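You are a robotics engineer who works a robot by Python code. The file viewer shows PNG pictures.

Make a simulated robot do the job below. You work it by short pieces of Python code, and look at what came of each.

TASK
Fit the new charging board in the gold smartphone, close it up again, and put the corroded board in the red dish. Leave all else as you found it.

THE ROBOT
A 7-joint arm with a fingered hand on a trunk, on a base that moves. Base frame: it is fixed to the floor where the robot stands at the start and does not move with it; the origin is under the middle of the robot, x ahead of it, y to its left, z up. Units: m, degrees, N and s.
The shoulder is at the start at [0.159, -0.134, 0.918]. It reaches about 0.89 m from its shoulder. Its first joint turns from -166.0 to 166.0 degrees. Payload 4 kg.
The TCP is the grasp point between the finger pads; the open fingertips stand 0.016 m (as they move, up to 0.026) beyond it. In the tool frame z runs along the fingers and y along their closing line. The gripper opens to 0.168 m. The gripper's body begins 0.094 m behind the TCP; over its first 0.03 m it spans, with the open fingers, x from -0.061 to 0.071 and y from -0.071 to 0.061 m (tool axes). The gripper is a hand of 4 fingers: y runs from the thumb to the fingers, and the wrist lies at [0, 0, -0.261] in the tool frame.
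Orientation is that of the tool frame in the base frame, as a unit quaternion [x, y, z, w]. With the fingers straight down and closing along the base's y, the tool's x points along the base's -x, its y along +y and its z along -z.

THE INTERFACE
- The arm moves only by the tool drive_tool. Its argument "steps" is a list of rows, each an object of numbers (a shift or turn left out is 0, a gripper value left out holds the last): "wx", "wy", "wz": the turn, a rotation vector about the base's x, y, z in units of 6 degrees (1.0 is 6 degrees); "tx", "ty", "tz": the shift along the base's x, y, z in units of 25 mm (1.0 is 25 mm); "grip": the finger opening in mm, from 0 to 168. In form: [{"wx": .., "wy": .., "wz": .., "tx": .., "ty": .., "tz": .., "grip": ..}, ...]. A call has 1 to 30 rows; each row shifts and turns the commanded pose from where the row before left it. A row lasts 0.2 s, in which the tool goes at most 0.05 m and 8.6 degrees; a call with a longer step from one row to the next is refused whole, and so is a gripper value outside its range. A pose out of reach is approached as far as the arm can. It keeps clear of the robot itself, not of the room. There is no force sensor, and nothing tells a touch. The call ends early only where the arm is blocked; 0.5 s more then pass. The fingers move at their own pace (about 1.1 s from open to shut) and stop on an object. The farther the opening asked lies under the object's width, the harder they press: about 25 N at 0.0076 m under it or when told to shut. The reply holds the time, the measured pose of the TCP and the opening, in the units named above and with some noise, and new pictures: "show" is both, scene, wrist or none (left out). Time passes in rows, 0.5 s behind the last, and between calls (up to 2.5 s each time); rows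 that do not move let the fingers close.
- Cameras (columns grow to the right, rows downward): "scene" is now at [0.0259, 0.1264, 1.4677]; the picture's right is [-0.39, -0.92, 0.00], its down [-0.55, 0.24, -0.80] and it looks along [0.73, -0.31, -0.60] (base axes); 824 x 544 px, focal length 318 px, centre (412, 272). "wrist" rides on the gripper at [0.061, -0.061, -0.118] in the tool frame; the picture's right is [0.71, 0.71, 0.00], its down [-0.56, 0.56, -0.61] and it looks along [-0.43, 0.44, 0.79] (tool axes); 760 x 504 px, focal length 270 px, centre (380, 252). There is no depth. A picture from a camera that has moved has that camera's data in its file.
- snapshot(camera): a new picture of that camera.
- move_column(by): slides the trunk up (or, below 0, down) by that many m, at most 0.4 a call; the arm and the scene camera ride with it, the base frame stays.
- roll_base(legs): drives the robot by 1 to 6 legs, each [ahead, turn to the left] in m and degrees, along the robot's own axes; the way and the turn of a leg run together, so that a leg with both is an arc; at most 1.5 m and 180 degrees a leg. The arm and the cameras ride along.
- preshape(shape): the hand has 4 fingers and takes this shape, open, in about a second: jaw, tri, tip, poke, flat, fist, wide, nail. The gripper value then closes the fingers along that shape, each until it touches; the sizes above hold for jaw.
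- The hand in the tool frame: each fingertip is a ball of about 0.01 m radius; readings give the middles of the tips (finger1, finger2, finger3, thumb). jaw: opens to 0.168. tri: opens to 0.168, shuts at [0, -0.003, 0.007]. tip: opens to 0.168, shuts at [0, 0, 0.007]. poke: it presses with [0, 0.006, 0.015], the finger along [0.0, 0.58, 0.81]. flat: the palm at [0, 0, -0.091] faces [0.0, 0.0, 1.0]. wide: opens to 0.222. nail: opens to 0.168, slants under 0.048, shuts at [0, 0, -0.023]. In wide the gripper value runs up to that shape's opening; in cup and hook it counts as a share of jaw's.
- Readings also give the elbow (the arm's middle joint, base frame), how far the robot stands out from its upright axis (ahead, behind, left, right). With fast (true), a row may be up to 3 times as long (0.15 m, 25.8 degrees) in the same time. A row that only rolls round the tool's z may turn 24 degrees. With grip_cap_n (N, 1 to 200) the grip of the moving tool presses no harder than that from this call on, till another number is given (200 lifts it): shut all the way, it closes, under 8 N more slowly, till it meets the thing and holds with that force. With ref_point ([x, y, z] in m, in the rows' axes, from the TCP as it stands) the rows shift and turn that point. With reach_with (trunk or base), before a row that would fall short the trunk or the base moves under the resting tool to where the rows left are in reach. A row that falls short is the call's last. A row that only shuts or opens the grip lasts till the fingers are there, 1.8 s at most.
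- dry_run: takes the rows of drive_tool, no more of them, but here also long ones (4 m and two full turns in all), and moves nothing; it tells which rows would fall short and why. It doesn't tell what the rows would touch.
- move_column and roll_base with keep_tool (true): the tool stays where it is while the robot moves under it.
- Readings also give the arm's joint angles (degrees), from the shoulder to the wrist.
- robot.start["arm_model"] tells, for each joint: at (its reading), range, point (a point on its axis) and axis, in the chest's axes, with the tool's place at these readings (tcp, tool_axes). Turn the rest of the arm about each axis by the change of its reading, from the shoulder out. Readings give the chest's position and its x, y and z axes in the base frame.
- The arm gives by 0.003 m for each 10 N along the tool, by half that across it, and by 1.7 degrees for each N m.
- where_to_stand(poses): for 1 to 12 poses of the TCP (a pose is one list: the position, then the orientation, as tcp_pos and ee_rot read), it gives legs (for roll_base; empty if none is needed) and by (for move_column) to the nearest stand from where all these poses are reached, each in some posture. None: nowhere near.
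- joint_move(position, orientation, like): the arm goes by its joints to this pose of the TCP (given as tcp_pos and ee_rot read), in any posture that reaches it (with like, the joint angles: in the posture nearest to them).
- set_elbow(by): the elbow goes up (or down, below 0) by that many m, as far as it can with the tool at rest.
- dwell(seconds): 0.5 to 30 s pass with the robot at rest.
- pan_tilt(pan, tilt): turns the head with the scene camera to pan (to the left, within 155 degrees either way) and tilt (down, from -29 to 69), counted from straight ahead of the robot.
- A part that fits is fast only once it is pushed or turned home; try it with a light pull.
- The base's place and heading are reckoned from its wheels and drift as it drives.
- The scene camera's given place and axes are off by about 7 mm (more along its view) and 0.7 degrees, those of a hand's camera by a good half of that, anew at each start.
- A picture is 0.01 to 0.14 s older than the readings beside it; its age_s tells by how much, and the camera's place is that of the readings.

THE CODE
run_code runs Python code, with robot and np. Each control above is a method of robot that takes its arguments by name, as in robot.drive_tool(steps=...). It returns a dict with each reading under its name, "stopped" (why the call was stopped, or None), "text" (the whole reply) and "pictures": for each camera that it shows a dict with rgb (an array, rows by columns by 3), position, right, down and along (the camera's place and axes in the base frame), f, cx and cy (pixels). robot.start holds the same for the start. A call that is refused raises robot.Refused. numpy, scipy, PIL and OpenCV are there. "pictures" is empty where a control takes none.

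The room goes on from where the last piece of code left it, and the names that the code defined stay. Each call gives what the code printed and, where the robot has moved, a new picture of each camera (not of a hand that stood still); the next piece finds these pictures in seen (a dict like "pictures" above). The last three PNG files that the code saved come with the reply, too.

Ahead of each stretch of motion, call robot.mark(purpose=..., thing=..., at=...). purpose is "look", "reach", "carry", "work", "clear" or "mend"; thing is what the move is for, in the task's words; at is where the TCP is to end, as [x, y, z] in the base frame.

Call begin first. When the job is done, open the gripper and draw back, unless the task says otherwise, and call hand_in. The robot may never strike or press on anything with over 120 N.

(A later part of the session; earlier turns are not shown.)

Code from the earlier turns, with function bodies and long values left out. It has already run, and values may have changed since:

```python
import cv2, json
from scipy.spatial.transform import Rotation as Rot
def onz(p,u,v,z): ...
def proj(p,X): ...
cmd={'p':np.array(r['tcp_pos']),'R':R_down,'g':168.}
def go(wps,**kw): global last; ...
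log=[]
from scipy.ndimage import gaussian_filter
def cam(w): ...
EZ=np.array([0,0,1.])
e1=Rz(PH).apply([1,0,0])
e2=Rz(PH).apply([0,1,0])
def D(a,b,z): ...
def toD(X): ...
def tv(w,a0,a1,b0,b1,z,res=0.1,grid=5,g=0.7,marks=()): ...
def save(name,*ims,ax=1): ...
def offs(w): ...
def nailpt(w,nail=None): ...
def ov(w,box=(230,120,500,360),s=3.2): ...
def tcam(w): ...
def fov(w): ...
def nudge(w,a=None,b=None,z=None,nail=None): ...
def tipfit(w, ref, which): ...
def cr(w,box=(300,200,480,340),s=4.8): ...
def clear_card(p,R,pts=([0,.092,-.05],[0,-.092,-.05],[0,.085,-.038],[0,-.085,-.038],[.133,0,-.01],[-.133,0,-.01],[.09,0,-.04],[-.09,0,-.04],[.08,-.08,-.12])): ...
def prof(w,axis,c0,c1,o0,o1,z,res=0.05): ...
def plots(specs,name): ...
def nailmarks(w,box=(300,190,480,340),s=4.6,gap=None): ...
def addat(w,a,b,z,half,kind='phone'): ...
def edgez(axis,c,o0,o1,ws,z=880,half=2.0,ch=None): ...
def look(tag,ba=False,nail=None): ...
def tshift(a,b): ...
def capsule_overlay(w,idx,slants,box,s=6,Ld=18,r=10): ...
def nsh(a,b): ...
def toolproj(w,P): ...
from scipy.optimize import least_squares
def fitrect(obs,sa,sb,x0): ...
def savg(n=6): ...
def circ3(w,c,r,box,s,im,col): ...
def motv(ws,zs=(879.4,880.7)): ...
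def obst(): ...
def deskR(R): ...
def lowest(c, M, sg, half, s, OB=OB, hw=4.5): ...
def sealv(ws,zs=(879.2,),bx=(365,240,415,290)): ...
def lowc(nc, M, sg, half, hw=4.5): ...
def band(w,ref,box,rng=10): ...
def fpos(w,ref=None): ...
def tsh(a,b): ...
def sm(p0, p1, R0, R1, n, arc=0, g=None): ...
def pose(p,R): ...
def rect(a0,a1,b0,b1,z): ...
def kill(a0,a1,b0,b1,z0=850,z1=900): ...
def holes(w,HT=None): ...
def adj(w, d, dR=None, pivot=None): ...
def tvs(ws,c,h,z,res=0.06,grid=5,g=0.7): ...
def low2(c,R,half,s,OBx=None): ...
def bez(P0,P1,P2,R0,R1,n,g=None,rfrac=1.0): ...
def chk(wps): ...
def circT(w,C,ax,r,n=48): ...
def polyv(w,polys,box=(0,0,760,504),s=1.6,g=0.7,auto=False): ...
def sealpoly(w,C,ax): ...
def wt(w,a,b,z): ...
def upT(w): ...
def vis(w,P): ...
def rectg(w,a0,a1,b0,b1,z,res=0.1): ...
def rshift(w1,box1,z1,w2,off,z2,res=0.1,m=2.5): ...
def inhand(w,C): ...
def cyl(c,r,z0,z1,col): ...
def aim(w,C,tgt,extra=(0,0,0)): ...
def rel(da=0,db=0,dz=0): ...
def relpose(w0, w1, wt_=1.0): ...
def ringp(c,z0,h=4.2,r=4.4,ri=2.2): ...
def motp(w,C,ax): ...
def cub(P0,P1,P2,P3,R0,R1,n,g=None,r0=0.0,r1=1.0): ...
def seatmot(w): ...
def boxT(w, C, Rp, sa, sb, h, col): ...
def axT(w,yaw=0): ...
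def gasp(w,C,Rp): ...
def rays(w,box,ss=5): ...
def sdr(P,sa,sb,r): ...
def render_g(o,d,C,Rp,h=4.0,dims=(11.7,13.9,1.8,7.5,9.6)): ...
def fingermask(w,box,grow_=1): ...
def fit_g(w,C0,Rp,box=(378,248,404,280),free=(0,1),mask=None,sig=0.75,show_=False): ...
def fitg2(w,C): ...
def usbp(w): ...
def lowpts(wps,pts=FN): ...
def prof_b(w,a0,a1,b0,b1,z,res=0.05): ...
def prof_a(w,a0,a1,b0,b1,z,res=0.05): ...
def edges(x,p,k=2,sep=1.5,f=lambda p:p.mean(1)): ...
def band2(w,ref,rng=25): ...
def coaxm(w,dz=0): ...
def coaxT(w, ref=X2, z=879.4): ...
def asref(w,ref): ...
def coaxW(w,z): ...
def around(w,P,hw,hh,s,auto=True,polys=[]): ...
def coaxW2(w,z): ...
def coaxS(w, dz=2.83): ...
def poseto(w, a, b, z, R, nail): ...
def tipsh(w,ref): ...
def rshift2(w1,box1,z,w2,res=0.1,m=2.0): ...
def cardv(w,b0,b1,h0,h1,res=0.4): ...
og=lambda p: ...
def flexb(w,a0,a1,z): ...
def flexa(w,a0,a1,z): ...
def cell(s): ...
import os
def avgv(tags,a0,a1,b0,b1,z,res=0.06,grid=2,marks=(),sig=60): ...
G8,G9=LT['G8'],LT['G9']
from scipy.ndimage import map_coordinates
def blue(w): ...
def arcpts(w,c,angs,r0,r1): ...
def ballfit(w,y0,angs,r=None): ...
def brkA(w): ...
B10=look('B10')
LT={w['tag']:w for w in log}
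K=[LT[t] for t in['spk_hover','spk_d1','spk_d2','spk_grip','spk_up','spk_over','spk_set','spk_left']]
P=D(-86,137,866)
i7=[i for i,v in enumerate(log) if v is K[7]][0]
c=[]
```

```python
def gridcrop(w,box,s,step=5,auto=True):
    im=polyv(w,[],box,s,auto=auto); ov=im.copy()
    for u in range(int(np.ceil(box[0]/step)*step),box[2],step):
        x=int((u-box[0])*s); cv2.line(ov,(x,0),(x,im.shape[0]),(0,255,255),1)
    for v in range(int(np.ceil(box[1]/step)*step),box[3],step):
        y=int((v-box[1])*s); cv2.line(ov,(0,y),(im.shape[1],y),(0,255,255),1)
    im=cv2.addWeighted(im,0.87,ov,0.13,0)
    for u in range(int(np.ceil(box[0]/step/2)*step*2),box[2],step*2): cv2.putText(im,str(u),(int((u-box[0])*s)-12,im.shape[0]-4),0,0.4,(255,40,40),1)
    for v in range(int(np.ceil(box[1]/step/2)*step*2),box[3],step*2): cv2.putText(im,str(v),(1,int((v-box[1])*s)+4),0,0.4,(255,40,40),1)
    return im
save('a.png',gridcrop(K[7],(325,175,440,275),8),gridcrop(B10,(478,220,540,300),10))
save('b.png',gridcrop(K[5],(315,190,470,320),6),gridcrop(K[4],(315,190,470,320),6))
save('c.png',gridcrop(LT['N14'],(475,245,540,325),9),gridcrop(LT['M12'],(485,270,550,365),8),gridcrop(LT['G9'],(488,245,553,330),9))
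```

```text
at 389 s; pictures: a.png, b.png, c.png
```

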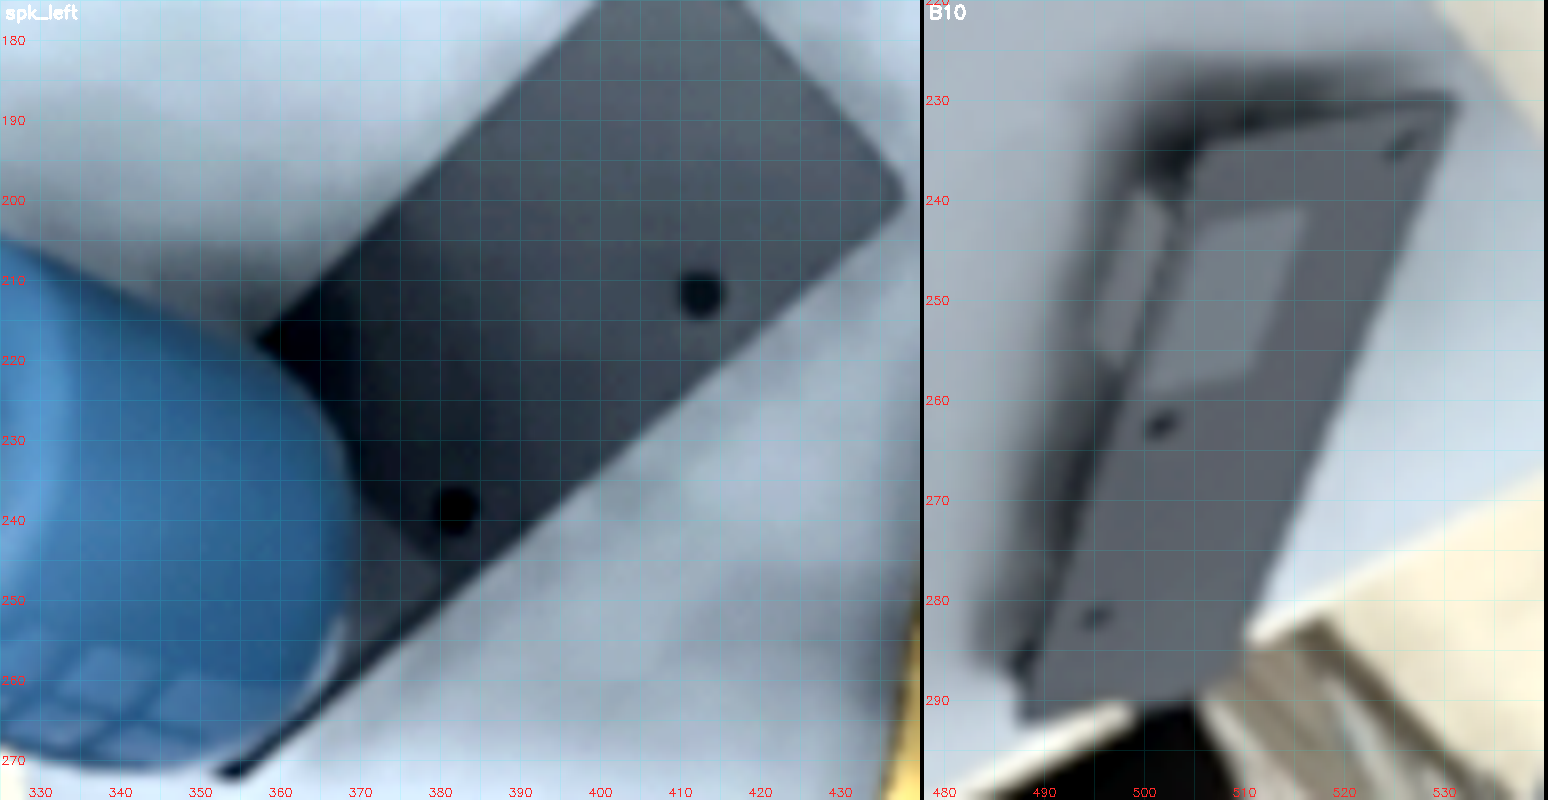

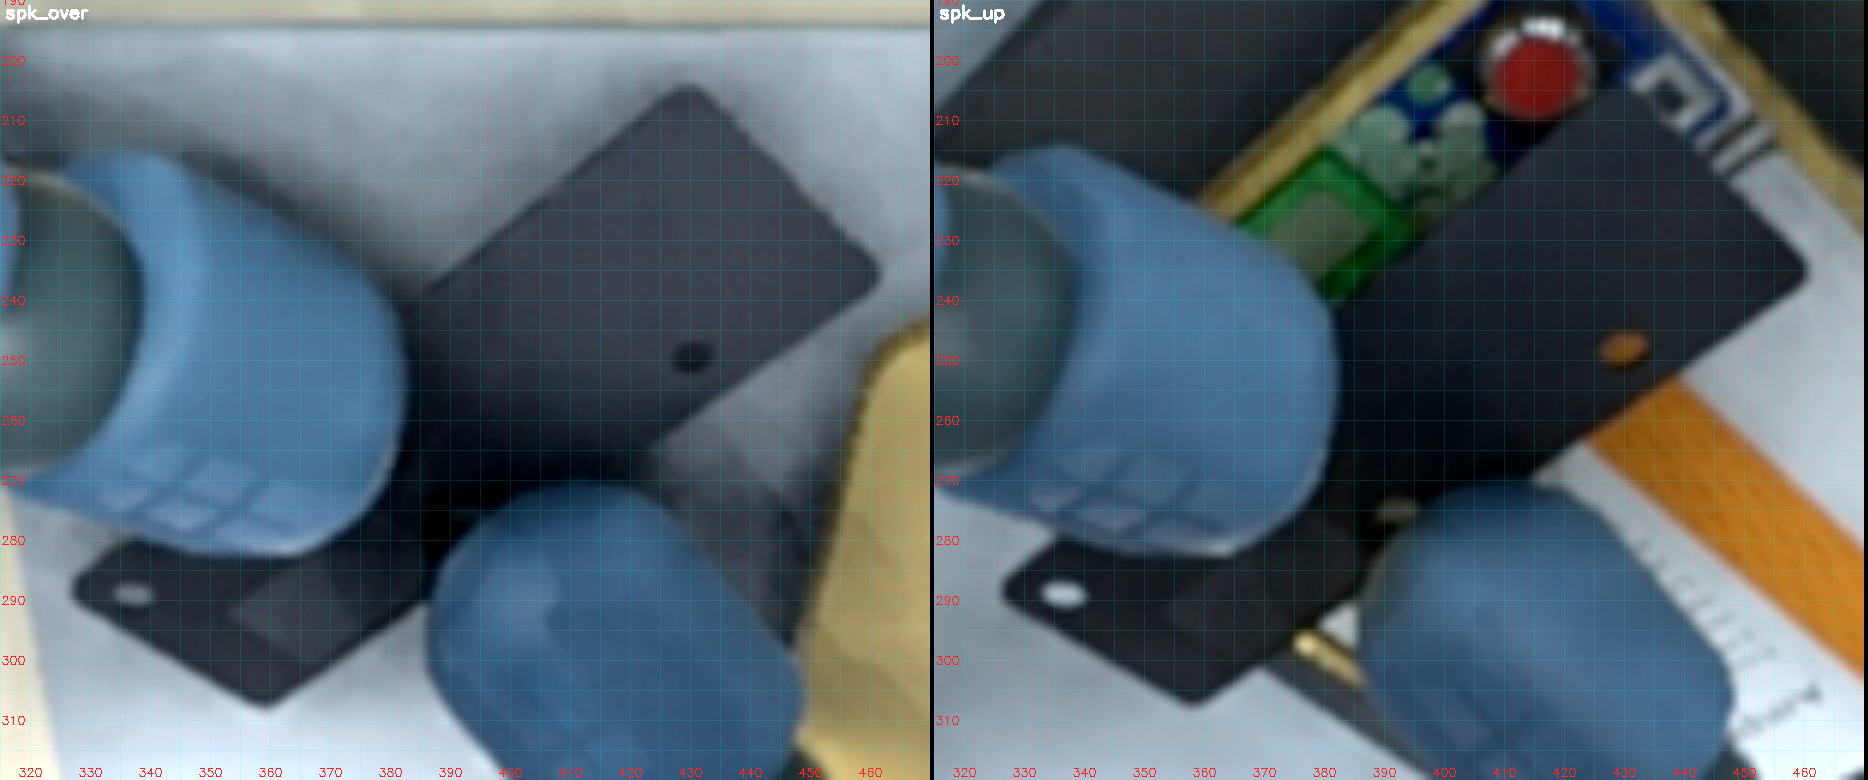

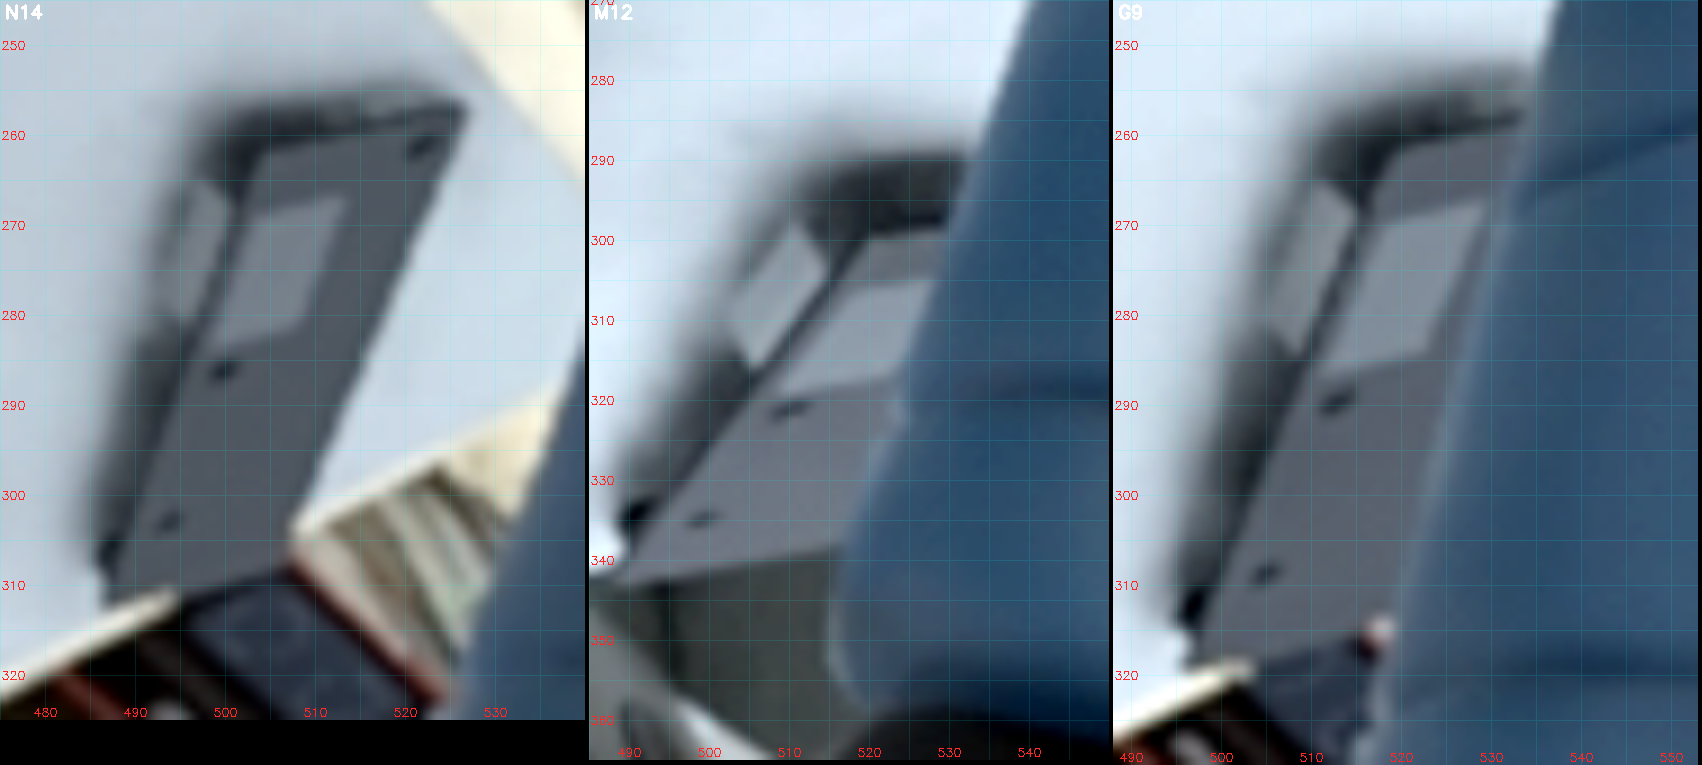

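```python
DM=np.array([e1,e2,EZ]).T; D0=D(0,0,0)
def Dv(X): return D0+np.asarray(X)@DM.T/1e3
def PT(x,Q): return Rot.from_rotvec(x[3:6],degrees=True).apply(Q)+x[:3]
def outline(dim,t,campos_part,step=2.0,m=3.0,sides='nflr'):
    a0,a1,b0,b1=dim; out=[]
    for s,nrm,pts in(('n',(-1,0,0),[(a0,b) for b in np.arange(b0+m,b1-m+.01,step)]),('f',(1,0,0),[(a1,b) for b in np.arange(b0+m,b1-m+.01,step)]),('r',(0,-1,0),[(a,b0) for a in np.arange(a0+m,a1-m+.01,step)]),('l',(0,1,0),[(a,b1) for a in np.arange(a0+m,a1-m+.01,step)])):
        if s not in sides: continue
        for a,b in pts:
            z=-t if np.dot(campos_part-[a,b,0],nrm)>0 else 0
            out.append((s,a,b,z,nrm))
    return out
def edgeobs(w,x,dim,t,rad=2.0,sides='nflr',sign=1,thr=4,feat=None,step=2.0,m=3.0,bl=0.25):
    c=cam(w); cp=Rot.from_rotvec(x[3:6],degrees=True).inv().apply(toD(c['position'])-x[:3])
    G=gaussian_filter(w['rgb'].astype(float).mean(2) if feat is None else feat(w),0.5); Bl=blue(w); out=[]
    for s,a,b,z,nrm in outline(dim,t,cp,step,m,sides):
        tg=np.array([-nrm[1],nrm[0],0]); q=np.array([a,b,z])
        uv,u2,u3=proj(c,Dv(PT(x,[q,q+tg,q+np.array(nrm)])))
        if not(8<uv[0]<752 and 8<uv[1]<496): continue
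        d=(u2-uv)/np.linalg.norm(u2-uv); n=np.array([-d[1],d[0]]); n*=np.sign(n@(u3-uv))
        r=np.arange(-rad-1.5,rad+1.5,0.1); P=uv+r[:,None]*n
        if map_coordinates(Bl,[P[:,1]-.5,P[:,0]-.5],order=1).max()>bl: continue
        p=np.mean([map_coordinates(G,[P[:,1]+k*d[1]-.5,P[:,0]+k*d[0]-.5],order=3) for k in(-1,0,1)],0)
        g=np.gradient(gaussian_filter(p,3))*10; g=abs(g) if sign==0 else g*sign; g[abs(r)>rad]=0; j=g.argmax()
        if g[j]>thr and abs(r[j])<rad-0.15: out.append((w,s,np.array([a,b,z]),P[j],n))
    return out
def fitpart(ws,x0,dim,t,holes_=(),HP=None,free=False,rads=(3,2,1.5),prior=None,**kw):
    x=np.array(x0,float); dim=np.array(dim,float)
    for rad in rads:
        ob=[o for w in ws for o in edgeobs(w,x,dim,t,rad,**kw)]; d0=dim.copy()
        def f(y):
            dd=y[6:10] if free else d0; r=[]
            for w in ws:
                oo=[o for o in ob if o[0] is w]
                if not oo: continue
                Q=np.array([o[2] for o in oo])
                for i,o in enumerate(oo):
                    k='nfrl'.index(o[1]); Q[i,k//2]=dd[k]
                r+=list(((proj(cam(w),Dv(PT(y,Q)))-np.array([o[3] for o in oo]))*np.array([o[4] for o in oo])).sum(1)/0.3)
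            for w,k,uv in holes_: r+=list((proj(cam(w),Dv(PT(y,[HP[k]])))[0]-uv)/0.15)
            if prior is not None: r+=list((y[:6]-np.array(prior[0]))/np.array(prior[1]))
            return np.array(r)
        s=least_squares(f,np.r_[x,dim] if free else x,loss='cauchy'); x=s.x[:6]
        if free: dim=s.x[6:10]
    sd=np.sqrt(np.diag(np.linalg.pinv(s.jac.T@s.jac)))
    print('fit',np.round(s.x,2),'sd',np.round(sd,2),'n',len(ob),{k:sum(o[1]==k for o in ob) for k in 'nfrl'},'res',round(float(np.median(abs(s.fun))*0.3),2))
    return x,dim,ob
def drawpart(w,x,dim,HP=(),box=None,s=6,ob=(),hr=1.6):
    a0,a1,b0,b1=dim; R_=Dv(PT(x,[[a0,b0,0],[a0,b1,0],[a1,b1,0],[a1,b0,0]])); polys=[(R_,(0,255,0))]
    for h in HP: polys.append((Dv(PT(x,[[h[0]+hr*np.cos(t),h[1]+hr*np.sin(t),0] for t in np.linspace(0,6.283,20)])),(255,255,0)))
    if box is None:
        uv=proj(cam(w),R_); box=(max(0,int(uv[:,0].min()-8)),max(0,int(uv[:,1].min()-8)),min(760,int(uv[:,0].max()+8)),min(504,int(uv[:,1].max()+8)))
    im=polyv(w,polys,box,s,auto=True)
    for o in ob:
        if o[0] is w: cv2.circle(im,(int((o[3][0]-box[0])*s),int((o[3][1]-box[1])*s)),2,(255,0,0),-1)
    return im
SC=np.array([-66.5,-0.7,0]); SH=[np.array([a,b,-0.5])-SC for a,b in((-59.7,19.5),(-59.7,-4.8),(-73.6,-31.9))]
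N14=LT['N14']; M12=LT['M12']
hs=[(K[7],0,(412.6,211.8)),(K[7],1,(381.9,238.8)),(B10,0,(495.1,281.7)),(B10,1,(501.6,262.5)),(B10,2,(525.6,234.7)),(N14,0,(493.8,302.8)),(N14,1,(499.8,286.2)),(N14,2,(521.8,261.2)),(G9,0,(505.2,308.7)),(G9,1,(512.8,289.7)),(M12,0,(499.2,334.7)),(M12,1,(510.0,321.1))]
s=least_squares(lambda y:np.concatenate([proj(cam(w),Dv(PT(y,[SH[k]])))[0]-uv for w,k,uv in hs]),[-86,137,866,0,0,-45]); print(np.round(s.x,2),np.round(s.fun,1))
xs,dS,ob=fitpart([K[7],B10,N14],s.x,[-11.8,11.8,-35,35],1.0,hs,SH,free=True)
save('a.png',drawpart(K[7],xs,dS,SH,ob=ob),drawpart(B10,xs,dS,SH,s=9,ob=ob))
# in-hand, as carried
K4,K5=K[4],K[5]
hs2=[(K4,0,(429.8,248.1)),(K4,1,(392.0,275.0)),(K4,2,(336.5,289.0))]
x4,d4,ob4=fitpart([K4],[-66.5,-0.7,902,0,0,0],dS,1.0,hs2,SH,sign=0,rads=(4,2,1.5))
hs3=[(K5,0,(430.2,249.4)),(K5,2,(337.0,289.0))]
x5,d5,ob5=fitpart([K5],[-85,136.5,869,0,0,-45],dS,1.0,hs3,SH,rads=(4,2,1.5))
save('b.png',drawpart(K4,x4,d4,SH,ob=ob4),drawpart(K5,x5,d5,SH,ob=ob5))
```

```text
[-86.68 138.73 867.54  -7.37 -12.47 -42.53] [-0.2 -0.3  0.1  0.2 -0.2 -0.2 -0.2 -0.4 -0.3 -0.3 -0.   0.3  0.1 -0.   0.3  0.3 -0.4  0.3  0.   0.1  0.2  0.1  0.3 -0. ]
fit [-86.43 140.09 866.22  -7.89 -13.36 -42.92 -11.26  12.79 -36.77  34.06] sd [0.09 0.18 0.1  0.2  0.31 0.1  0.15 0.15 0.22 0.17] n 186 {'n': 84, 'f': 68, 'r': 14, 'l': 20} res 0.2
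fit [-65.84   0.54 901.7    1.21   2.44   1.13] sd [0.29 0.15 0.46 0.42 0.58 0.31] n 45 {'n': 6, 'f': 23, 'r': 8, 'l': 8} res 0.09
fit [-82.28 135.85 868.09   1.64   1.66 -44.28] sd [0.08 0.25 0.39 0.47 0.3  0.25] n 51 {'n': 14, 'f': 17, 'r': 10, 'l': 10} res 0.08
at 389 s; pictures: a.png, b.png
```

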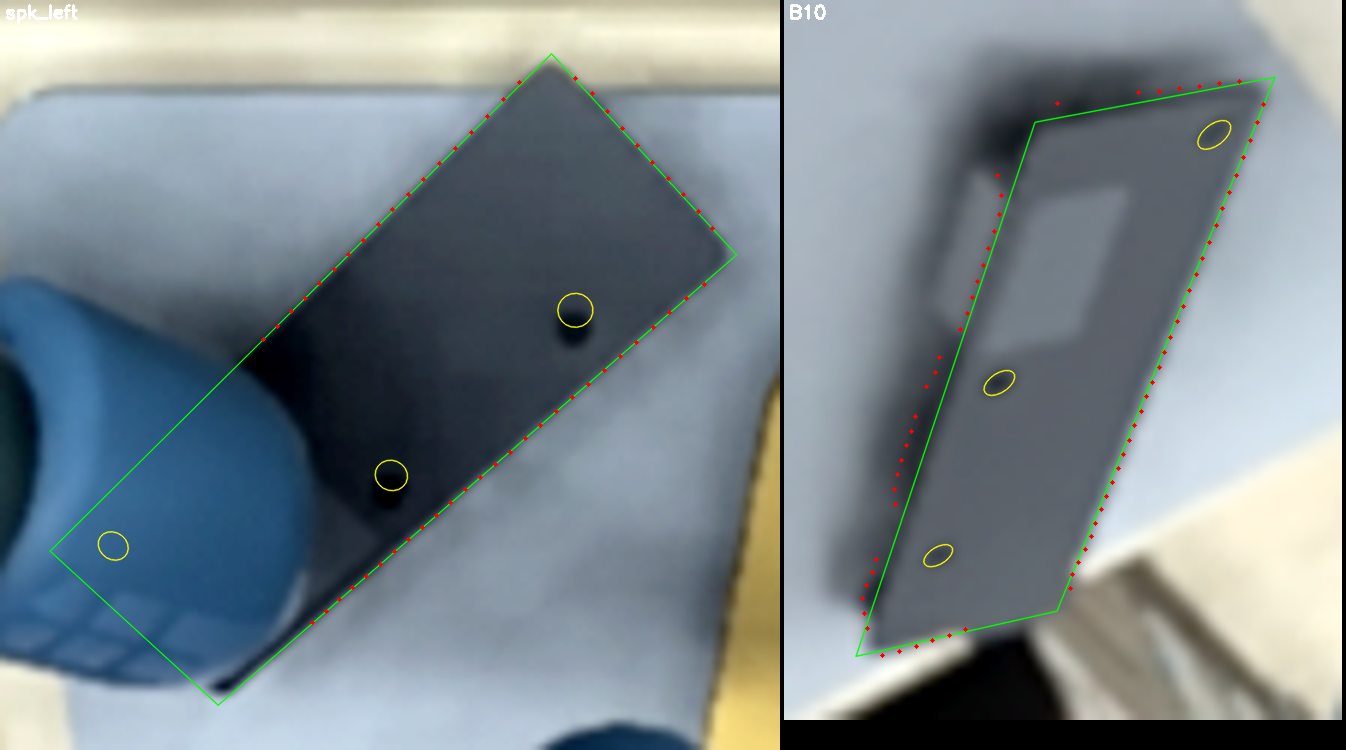

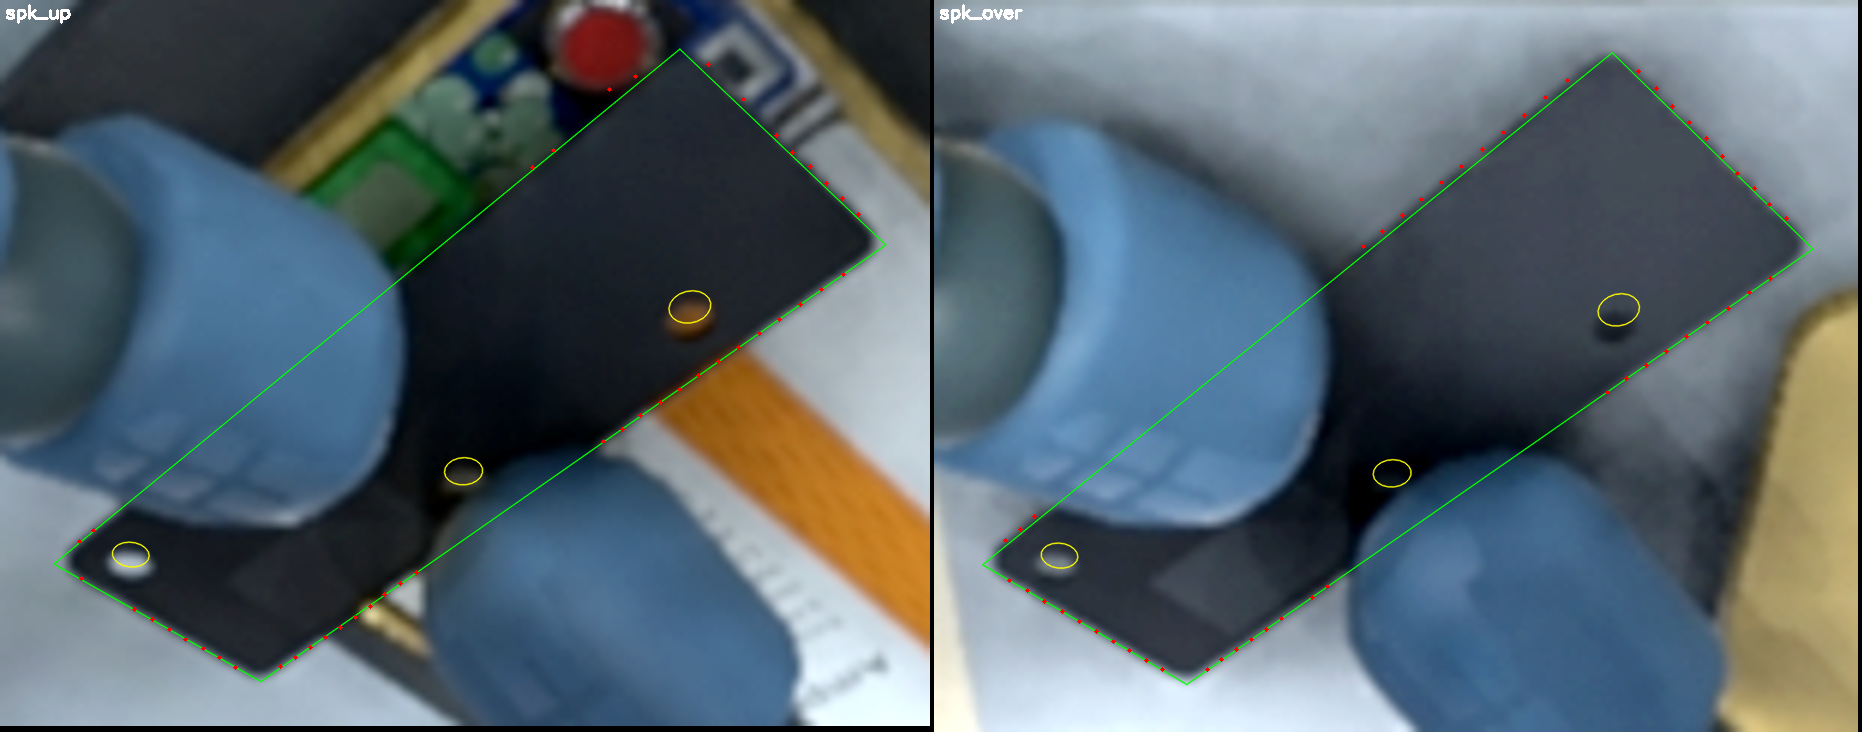

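```python
xs,dS,ob=fitpart([K[7]],[-86.68,138.73,867.54,-7.37,-12.47,-42.53],[-11.8,11.8,-35.5,35],1.0,hs,SH,free=True,sides='nfl')
x5,d5,ob5=fitpart([K5],x5,dS,1.0,hs3+[(K5,1,(392.4,275.6))],SH,rads=(4,2,1.5),free=True)
x4,d4,ob4=fitpart([K4],x4,dS,1.0,hs2,SH,sign=0,rads=(4,2,1.5),free=True)
save('a.png',drawpart(K[7],xs,dS,SH,ob=ob),drawpart(B10,xs,dS,SH,s=9))
save('b.png',drawpart(K4,x4,d4,SH,ob=ob4),drawpart(K5,x5,d5,SH,ob=ob5))
```

```text
fit [-86.66 138.81 867.66  -6.54 -11.55 -42.85 -12.34  11.59 -35.27  35.42] sd [0.06 0.1  0.21 0.99 1.49 0.12 0.11 0.1  0.   0.12] n 54 {'n': 18, 'f': 27, 'r': 0, 'l': 9} res 0.09
fit [-82.77 135.37 869.26   1.48   0.89 -44.2  -11.77  11.76 -35.02  35.03] sd [0.1  0.43 0.53 0.59 0.59 0.4  0.17 0.12 0.15 0.14] n 50 {'n': 15, 'f': 17, 'r': 9, 'l': 9} res 0.08
fit [-65.18  -0.16 902.31   0.72   2.61   0.71 -11.69  11.68 -35.08  34.88] sd [0.37 0.25 0.61 0.67 1.01 0.46 0.16 0.3  0.17 0.17] n 43 {'n': 5, 'f': 22, 'r': 8, 'l': 8} res 0.06
at 389 s; pictures: a.png, b.png
```

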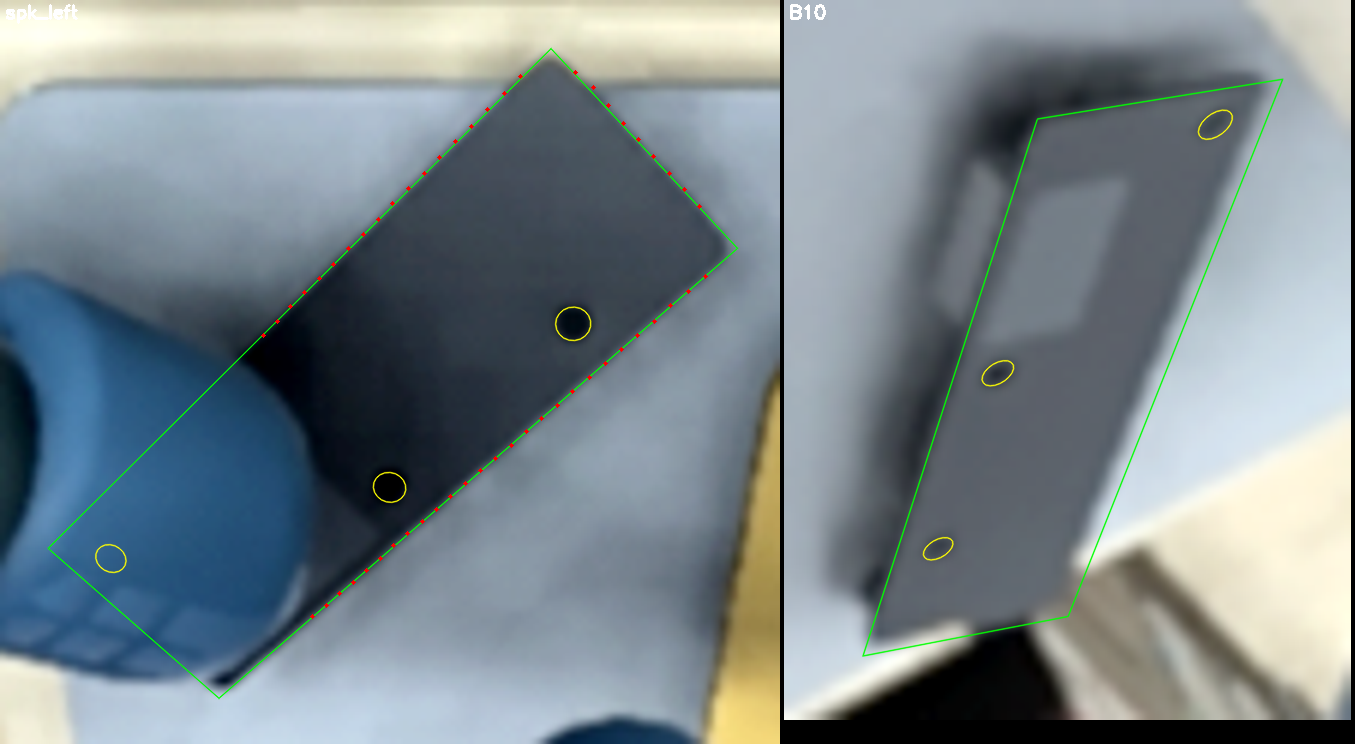

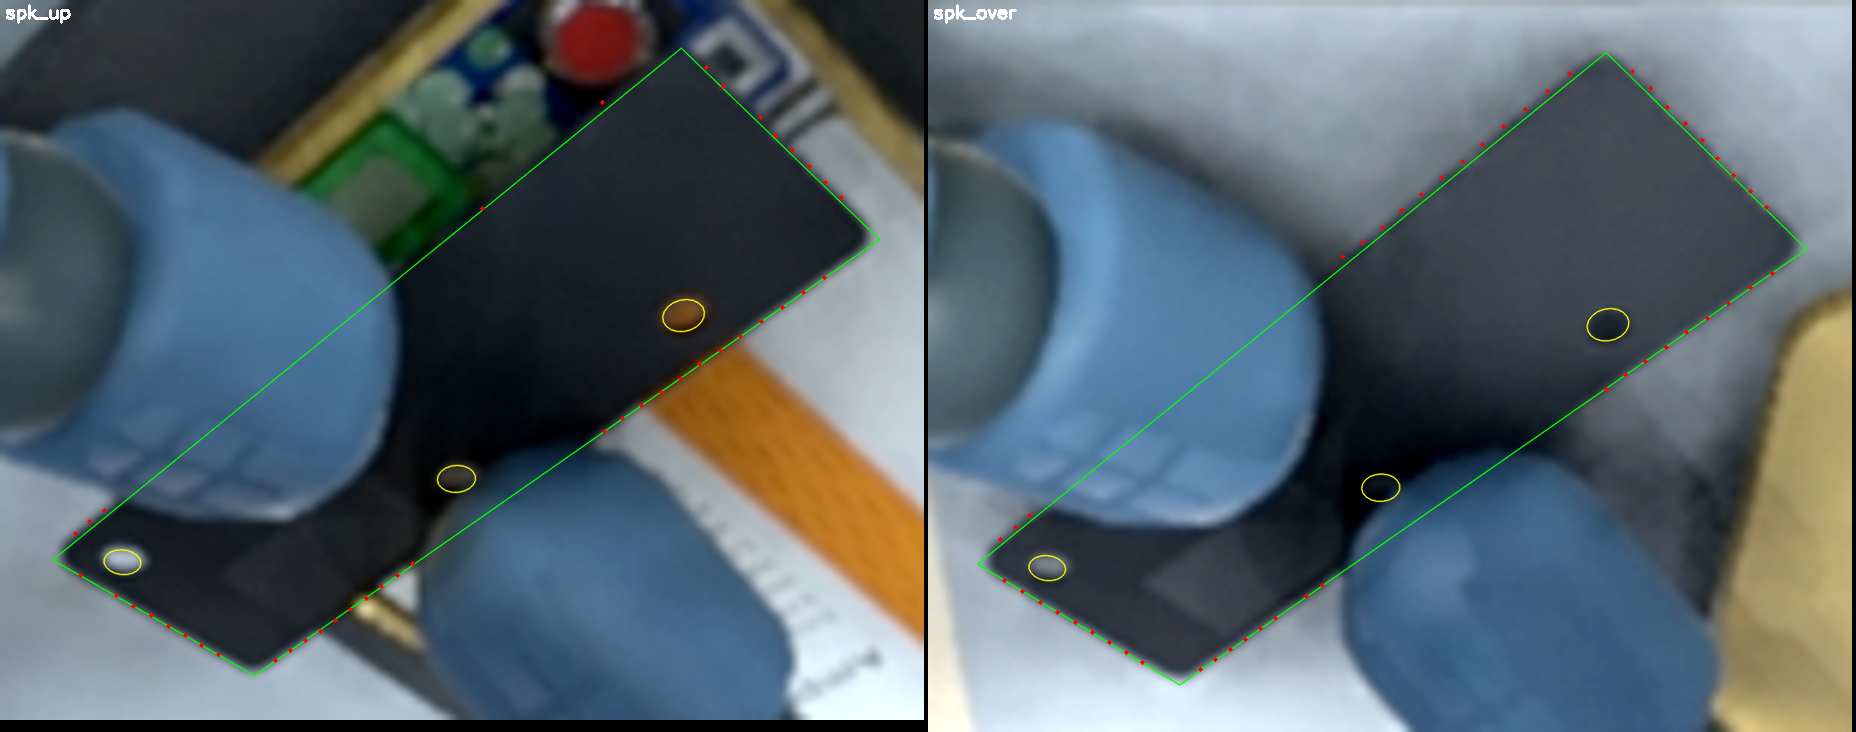

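```python
dS=np.array([-11.75,11.75,-35.03,35.03])
_eo=edgeobs
def edgeobs(w,x,dim,t,rad=2.0,sides='nflr',**kw):
    if isinstance(sides,dict): sides=sides.get(w['tag'],'nflr')
    return _eo(w,x,dim,t,rad,sides=sides,**kw)
xs,_,ob=fitpart([K[7],B10,N14],xs,dS,1.0,hs,SH,sides={'B10':'n','N14':'n'})
print('corners',np.round(PT(xs,[[dS[i],dS[j],-1] for i in(0,1) for j in(2,3)]),1))
Rs=Rot.from_rotvec(xs[3:],degrees=True); print(np.round(Rs.as_matrix(),3), Rs.as_euler('ZXY',degrees=True))
print('mid edges',np.round(PT(xs,[[dS[0],-1,0],[dS[1],-1,0]]),1))
save('a.png',drawpart(K[7],xs,dS,SH,ob=ob),drawpart(B10,xs,dS,SH,s=9,ob=ob))
def part_in_tool(w,x):
    Rp=w['R'].inv()*Rot.from_matrix(DM)*Rot.from_rotvec(x[3:6],degrees=True); return w['R'].inv().apply(Dv(x[:3])-w['p'])*1e3,Rp
for w,x in((K4,x4),(K5,x5)):
    x,_,_=fitpart([w],x,dS,1.0,hs2 if w is K4 else hs3,SH,sign=0 if w is K4 else 1)
    c_,Rp=part_in_tool(w,x); print(np.round(c_,2),np.round(Rp.as_matrix(),3).tolist())
```

```text
fit [-86.6  139.07 867.07  -8.42 -15.07 -42.72] sd [0.04 0.05 0.06 0.28 0.39 0.13] n 119 {'n': 83, 'f': 27, 'r': 0, 'l': 9} res 0.29
corners [[-118.7  121.   864.1]
 [ -70.7  171.9  861.4]
 [-102.2  105.8  870.8]
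 [ -54.1  156.7  868.1]]
[[ 0.704  0.686 -0.184]
 [-0.65   0.726  0.224]
 [ 0.287 -0.039  0.957]] [-43.3636  -2.2187 -16.7154]
mid edges [[-95.6 146.  863.7]
 [-79.  130.7 870.5]]
fit [-64.93  -0.4  901.93   0.46   2.73   0.55] sd [0.23 0.14 0.35 0.38 0.4  0.29] n 45 {'n': 6, 'f': 23, 'r': 8, 'l': 8} res 0.09
[  1.67   2.01 -13.85] [[0.009, 1.0, -0.008], [0.999, -0.008, 0.051], [0.051, -0.009, -0.999]]
fit [-82.79 135.44 869.36   1.54   0.77 -44.13] sd [0.06 0.23 0.33 0.45 0.28 0.23] n 50 {'n': 15, 'f': 17, 'r': 9, 'l': 9} res 0.03
[  1.92   2.03 -14.25] [[0.012, 1.0, -0.015], [1.0, -0.012, 0.024], [0.024, -0.015, -1.0]]
at 389 s; pictures: a.png
```

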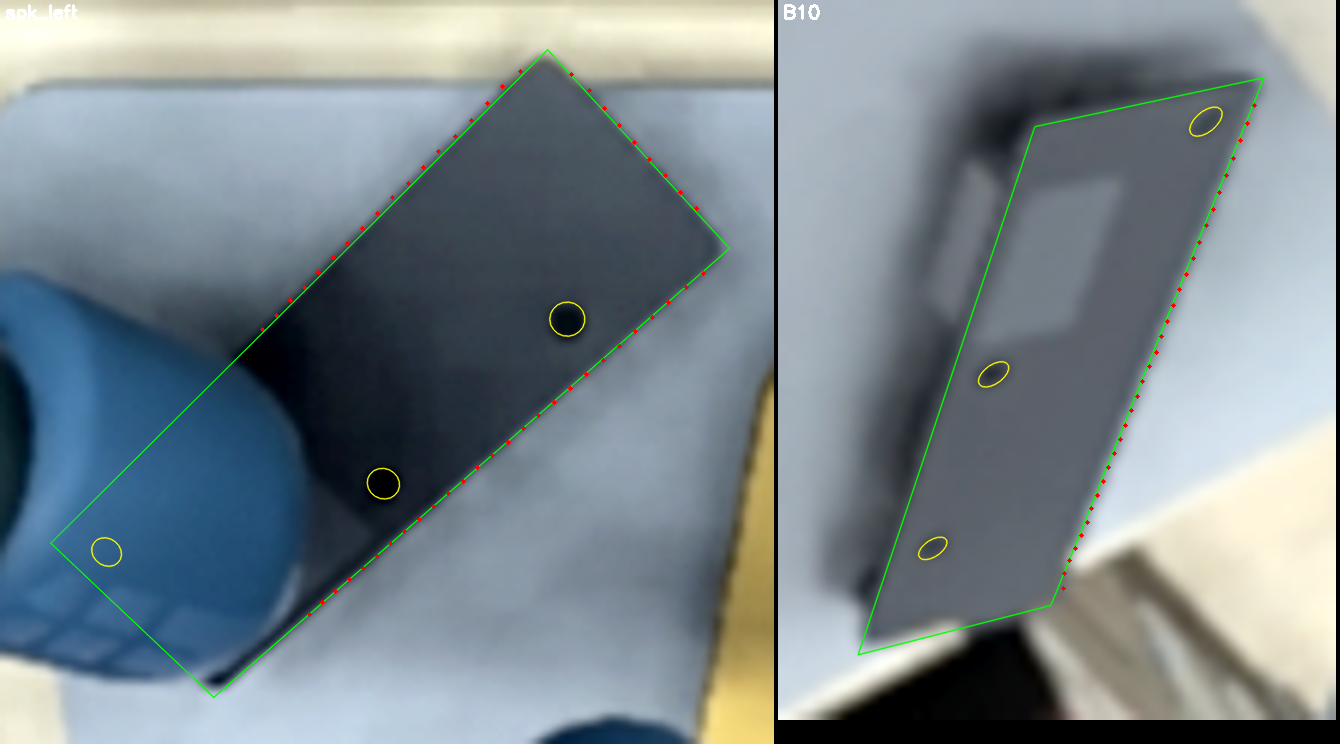

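```python
M_=Rot.from_matrix([[0,1,0],[1,0,0],[0,0,-1]])
RSg=Rot.from_matrix(DM)*Rot.from_euler('ZXY',[-43.4,-2.2,-13.5],degrees=True)*M_.inv()
pSg=Dv(PT(xs,[[0,-0.3,0]])[0])-RSg.apply([0,0.0007,-0.0146])
print(toD(pSg+RSg.apply([0,0,-0.0118])), [np.round(toD(pSg+RSg.apply(np.array(q)/1e3)),1) for q in([0,-13.8,-12.9],[0,15.2,-12.9],[0,-18.8,-24])])
robot.mark(purpose='reach',thing='speaker cover',at=np.round(pSg,4).tolist())
last=robot.preshape(shape='nail'); cmd['g']=168
o=np.array([2.8,1.0,-1.8])/1e3
ph=pSg-RSg.apply([0,0,0.012])-o
wps=cub(cmd['p'].copy(),rel(0,50,2),ph-RSg.apply([0,0,0.06]),ph,cmd['R'],RSg,19,r0=0,r1=0.92)
for i,w in enumerate(wps[:9]): w['g']=168-(168-20)*(i+1)/9
chk(wps); print(lowpts(wps)); print([int(toD(w['p'])[2]) for w in wps])
```

```text
[-86.9039 138.7919 864.2011] [array([-96.9, 148.1, 862.1]), array([-76.2, 128.9, 868.8]), array([-102.1,  153.5,  871.7])]
19 max step 11.7 7.6 every row is in reach
[[[-186, 33, 935], [60, 0, 943]], [[-183, 55, 933], [56, -10, 945]], [[-179, 79, 931], [49, -17, 947]], [[-173, 102, 929], [40, -23, 948]], [[-165, 126, 927], [29, -27, 948]], [[-157, 148, 924], [16, -28, 948]], [[-147, 170, 922], [0, -28, 946]], [[-136, 190, 918], [-17, -26, 944]], [[-124, 208, 915], [-35, -22, 941]], [[-112, 223, 911], [-54, -16, 937]], [[-98, 236, 906], [-73, -10, 932]], [[-85, 245, 902], [-92, -2, 926]], [[-70, 250, 896], [-110, 7, 919]], [[-56, 252, 891], [-128, 16, 911]], [[-41, 250, 885], [-144, 26, 903]], [[-27, 245, 880], [-159, 36, 895]], [[-14, 237, 875], [-172, 46, 886]], [[-7, 232, 869], [-178, 52, 879]], [[-6, 231, 863], [-177, 51, 873]]]
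[937, 937, 936, 936, 935, 934, 932, 929, 926, 922, 917, 911, 905, 899, 892, 885, 878, 872, 866]
at 389 s; pictures: scene, wrist
```

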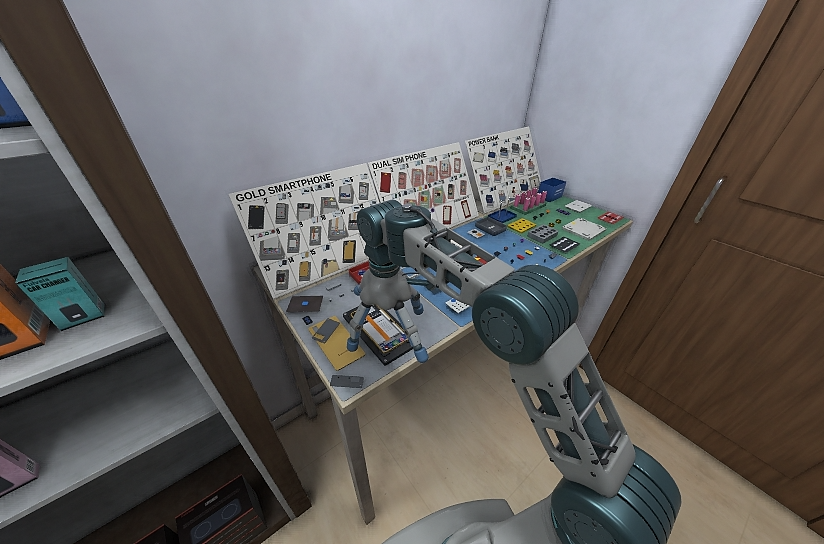

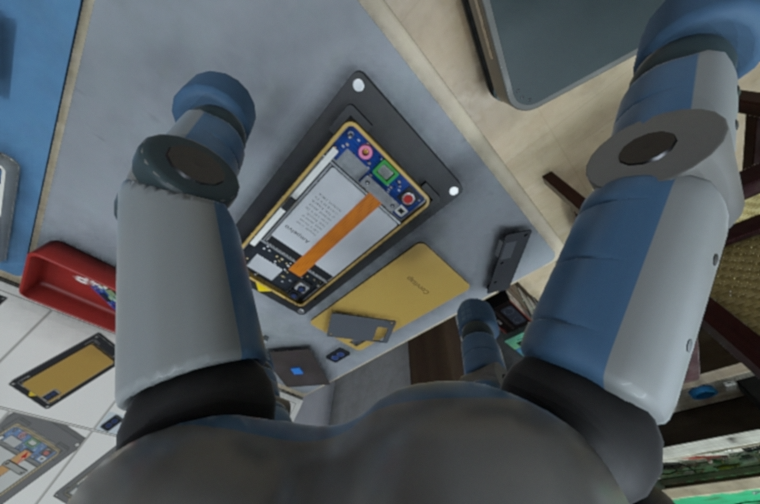

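```python
sc=seen['scene']
for uv in[(310,505),(300,515),(290,470),(255,400)]:
    print(uv,np.round(toD(onz(sc,uv[0],uv[1],0.0))))
for P in[D(-56,252,891),D(-6,231,863),D(-127,177,861)]: print(np.round(proj(sc,[P])[0]))
```

```text
(310, 505) [104. 322.   0.]
(300, 515) [ 97. 366.   0.]
(290, 470) [272. 338.   0.]
(255, 400) [690. 357.   0.]
[290. 395.]
[294. 380.]
[343. 408.]
at 389 s; pictures: none, as the robot has not moved
```

```python
go(wps,grip_cap_n=200)
P0=look('P0'); print(last['opening'],last['fingertips'])
xq,_,ob=fitpart([P0],xs,dS,1.0,prior=(xs,[2,2,0.4,1,1,2]))
c_,Rp=part_in_tool(P0,xq); print(np.round(c_,2),np.round((Rp*M_.inv()).as_rotvec(degrees=True),2))
save('a.png',drawpart(P0,xq,dS,SH,ob=ob))
```

```text
t 393.6 stopped None tcp [0.4481, 0.092, 0.865] err mm [ 2.4  1.1 -1.2] rot err [ 0.01 -0.05 -0.01] open 0.0205 tips [0.0002, 0.019, -0.0226] [-0.0001, -0.0201, -0.0241] q [69.5, -119.6, 23.8, 95.4, 26.1, 57.5, 55.9]
P0 n 36 41 sd [0.21 0.38 0.23] nail [-88.9  142.66 876.23] p-cmd [ 2.16  2.48 -1.42] R-cmd [-0.05 -0.18 -0.08]
0.0205 [[0.1241, 0.0004, -0.0133], [0.0002, 0.019, -0.0226], [-0.124, 0.0005, -0.0132], [-0.0001, -0.0201, -0.0241]]
fit [-86.94 139.41 867.29  -7.88 -15.94 -42.06] sd [0.12 0.32 0.33 0.52 0.59 0.24] n 53 {'n': 6, 'f': 30, 'r': 9, 'l': 8} res 0.1
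[-0.67  1.44 -2.21] [-3.66  0.84 -0.66]
at 394 s; pictures: scene, wrist, a.png
```

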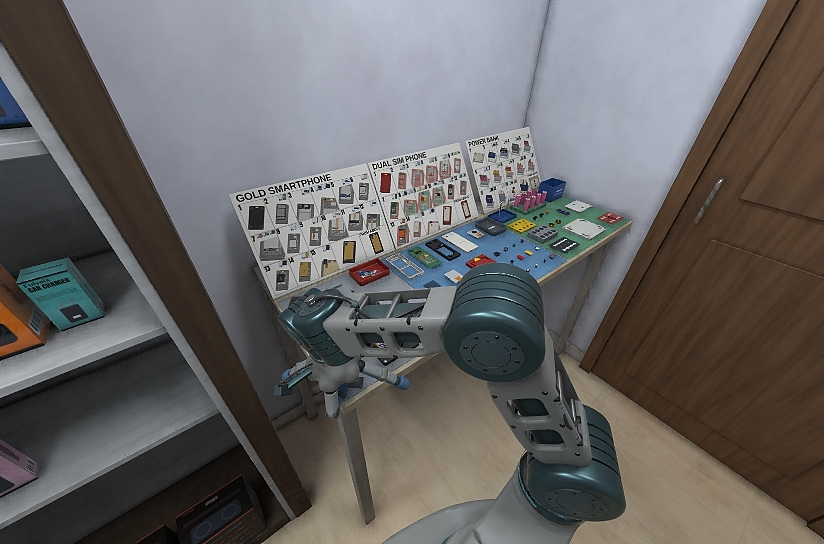

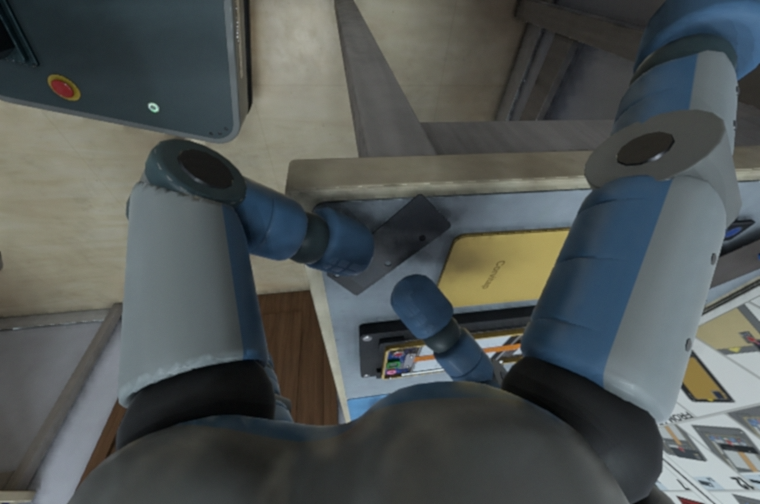

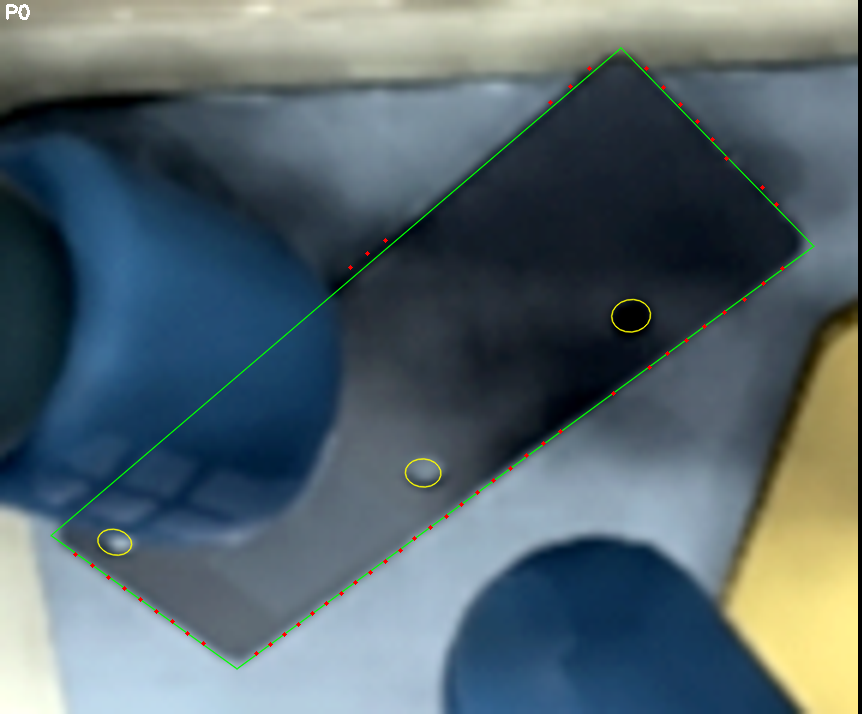

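```python
d=c_-np.array([0.3,0.9,-14.6])
go([dict(p=cmd['p']+P0['R'].apply(d)/1e3,n=3)])
P1=look('P1'); print(last['opening'],last['fingertips'])
xq1,_,ob=fitpart([P1],xq,dS,1.0,prior=(xq,[2,2,0.6,1.5,1.5,2]))
c_,Rp=part_in_tool(P1,xq1); print(np.round(c_,2),np.round((Rp*M_.inv()).as_rotvec(degrees=True),2))
save('a.png',drawpart(P1,xq1,dS,SH,ob=ob))
```

```text
t 394.7 stopped None tcp [0.45, 0.0903, 0.8524] err mm [ 1.9  2.3 -1.9] rot err [0.09 0.02 0.16] open 0.0205 tips [0.0002, 0.019, -0.0226] [-0.0001, -0.0201, -0.0241] q [70.2, -119.5, 24.9, 96.3, 24.7, 55.6, 56.7]
P1 n 34 40 sd [0.17 0.4  0.21] nail [-88.22 139.19 864.29] p-cmd [ 1.37  2.22 -1.51] R-cmd [-0.01 -0.19  0.07]
0.0205 [[0.1241, 0.0004, -0.0133], [0.0002, 0.019, -0.0226], [-0.124, 0.0005, -0.0132], [-0.0001, -0.0201, -0.0241]]
fit [-87.04 139.64 867.08  -7.7  -15.74 -42.04] sd [0.1  0.29 0.28 0.44 0.41 0.23] n 50 {'n': 13, 'f': 19, 'r': 9, 'l': 9} res 0.09
[  1.03   1.21 -14.42] [-3.42  0.86 -0.55]
at 395 s; pictures: scene, wrist, a.png
```

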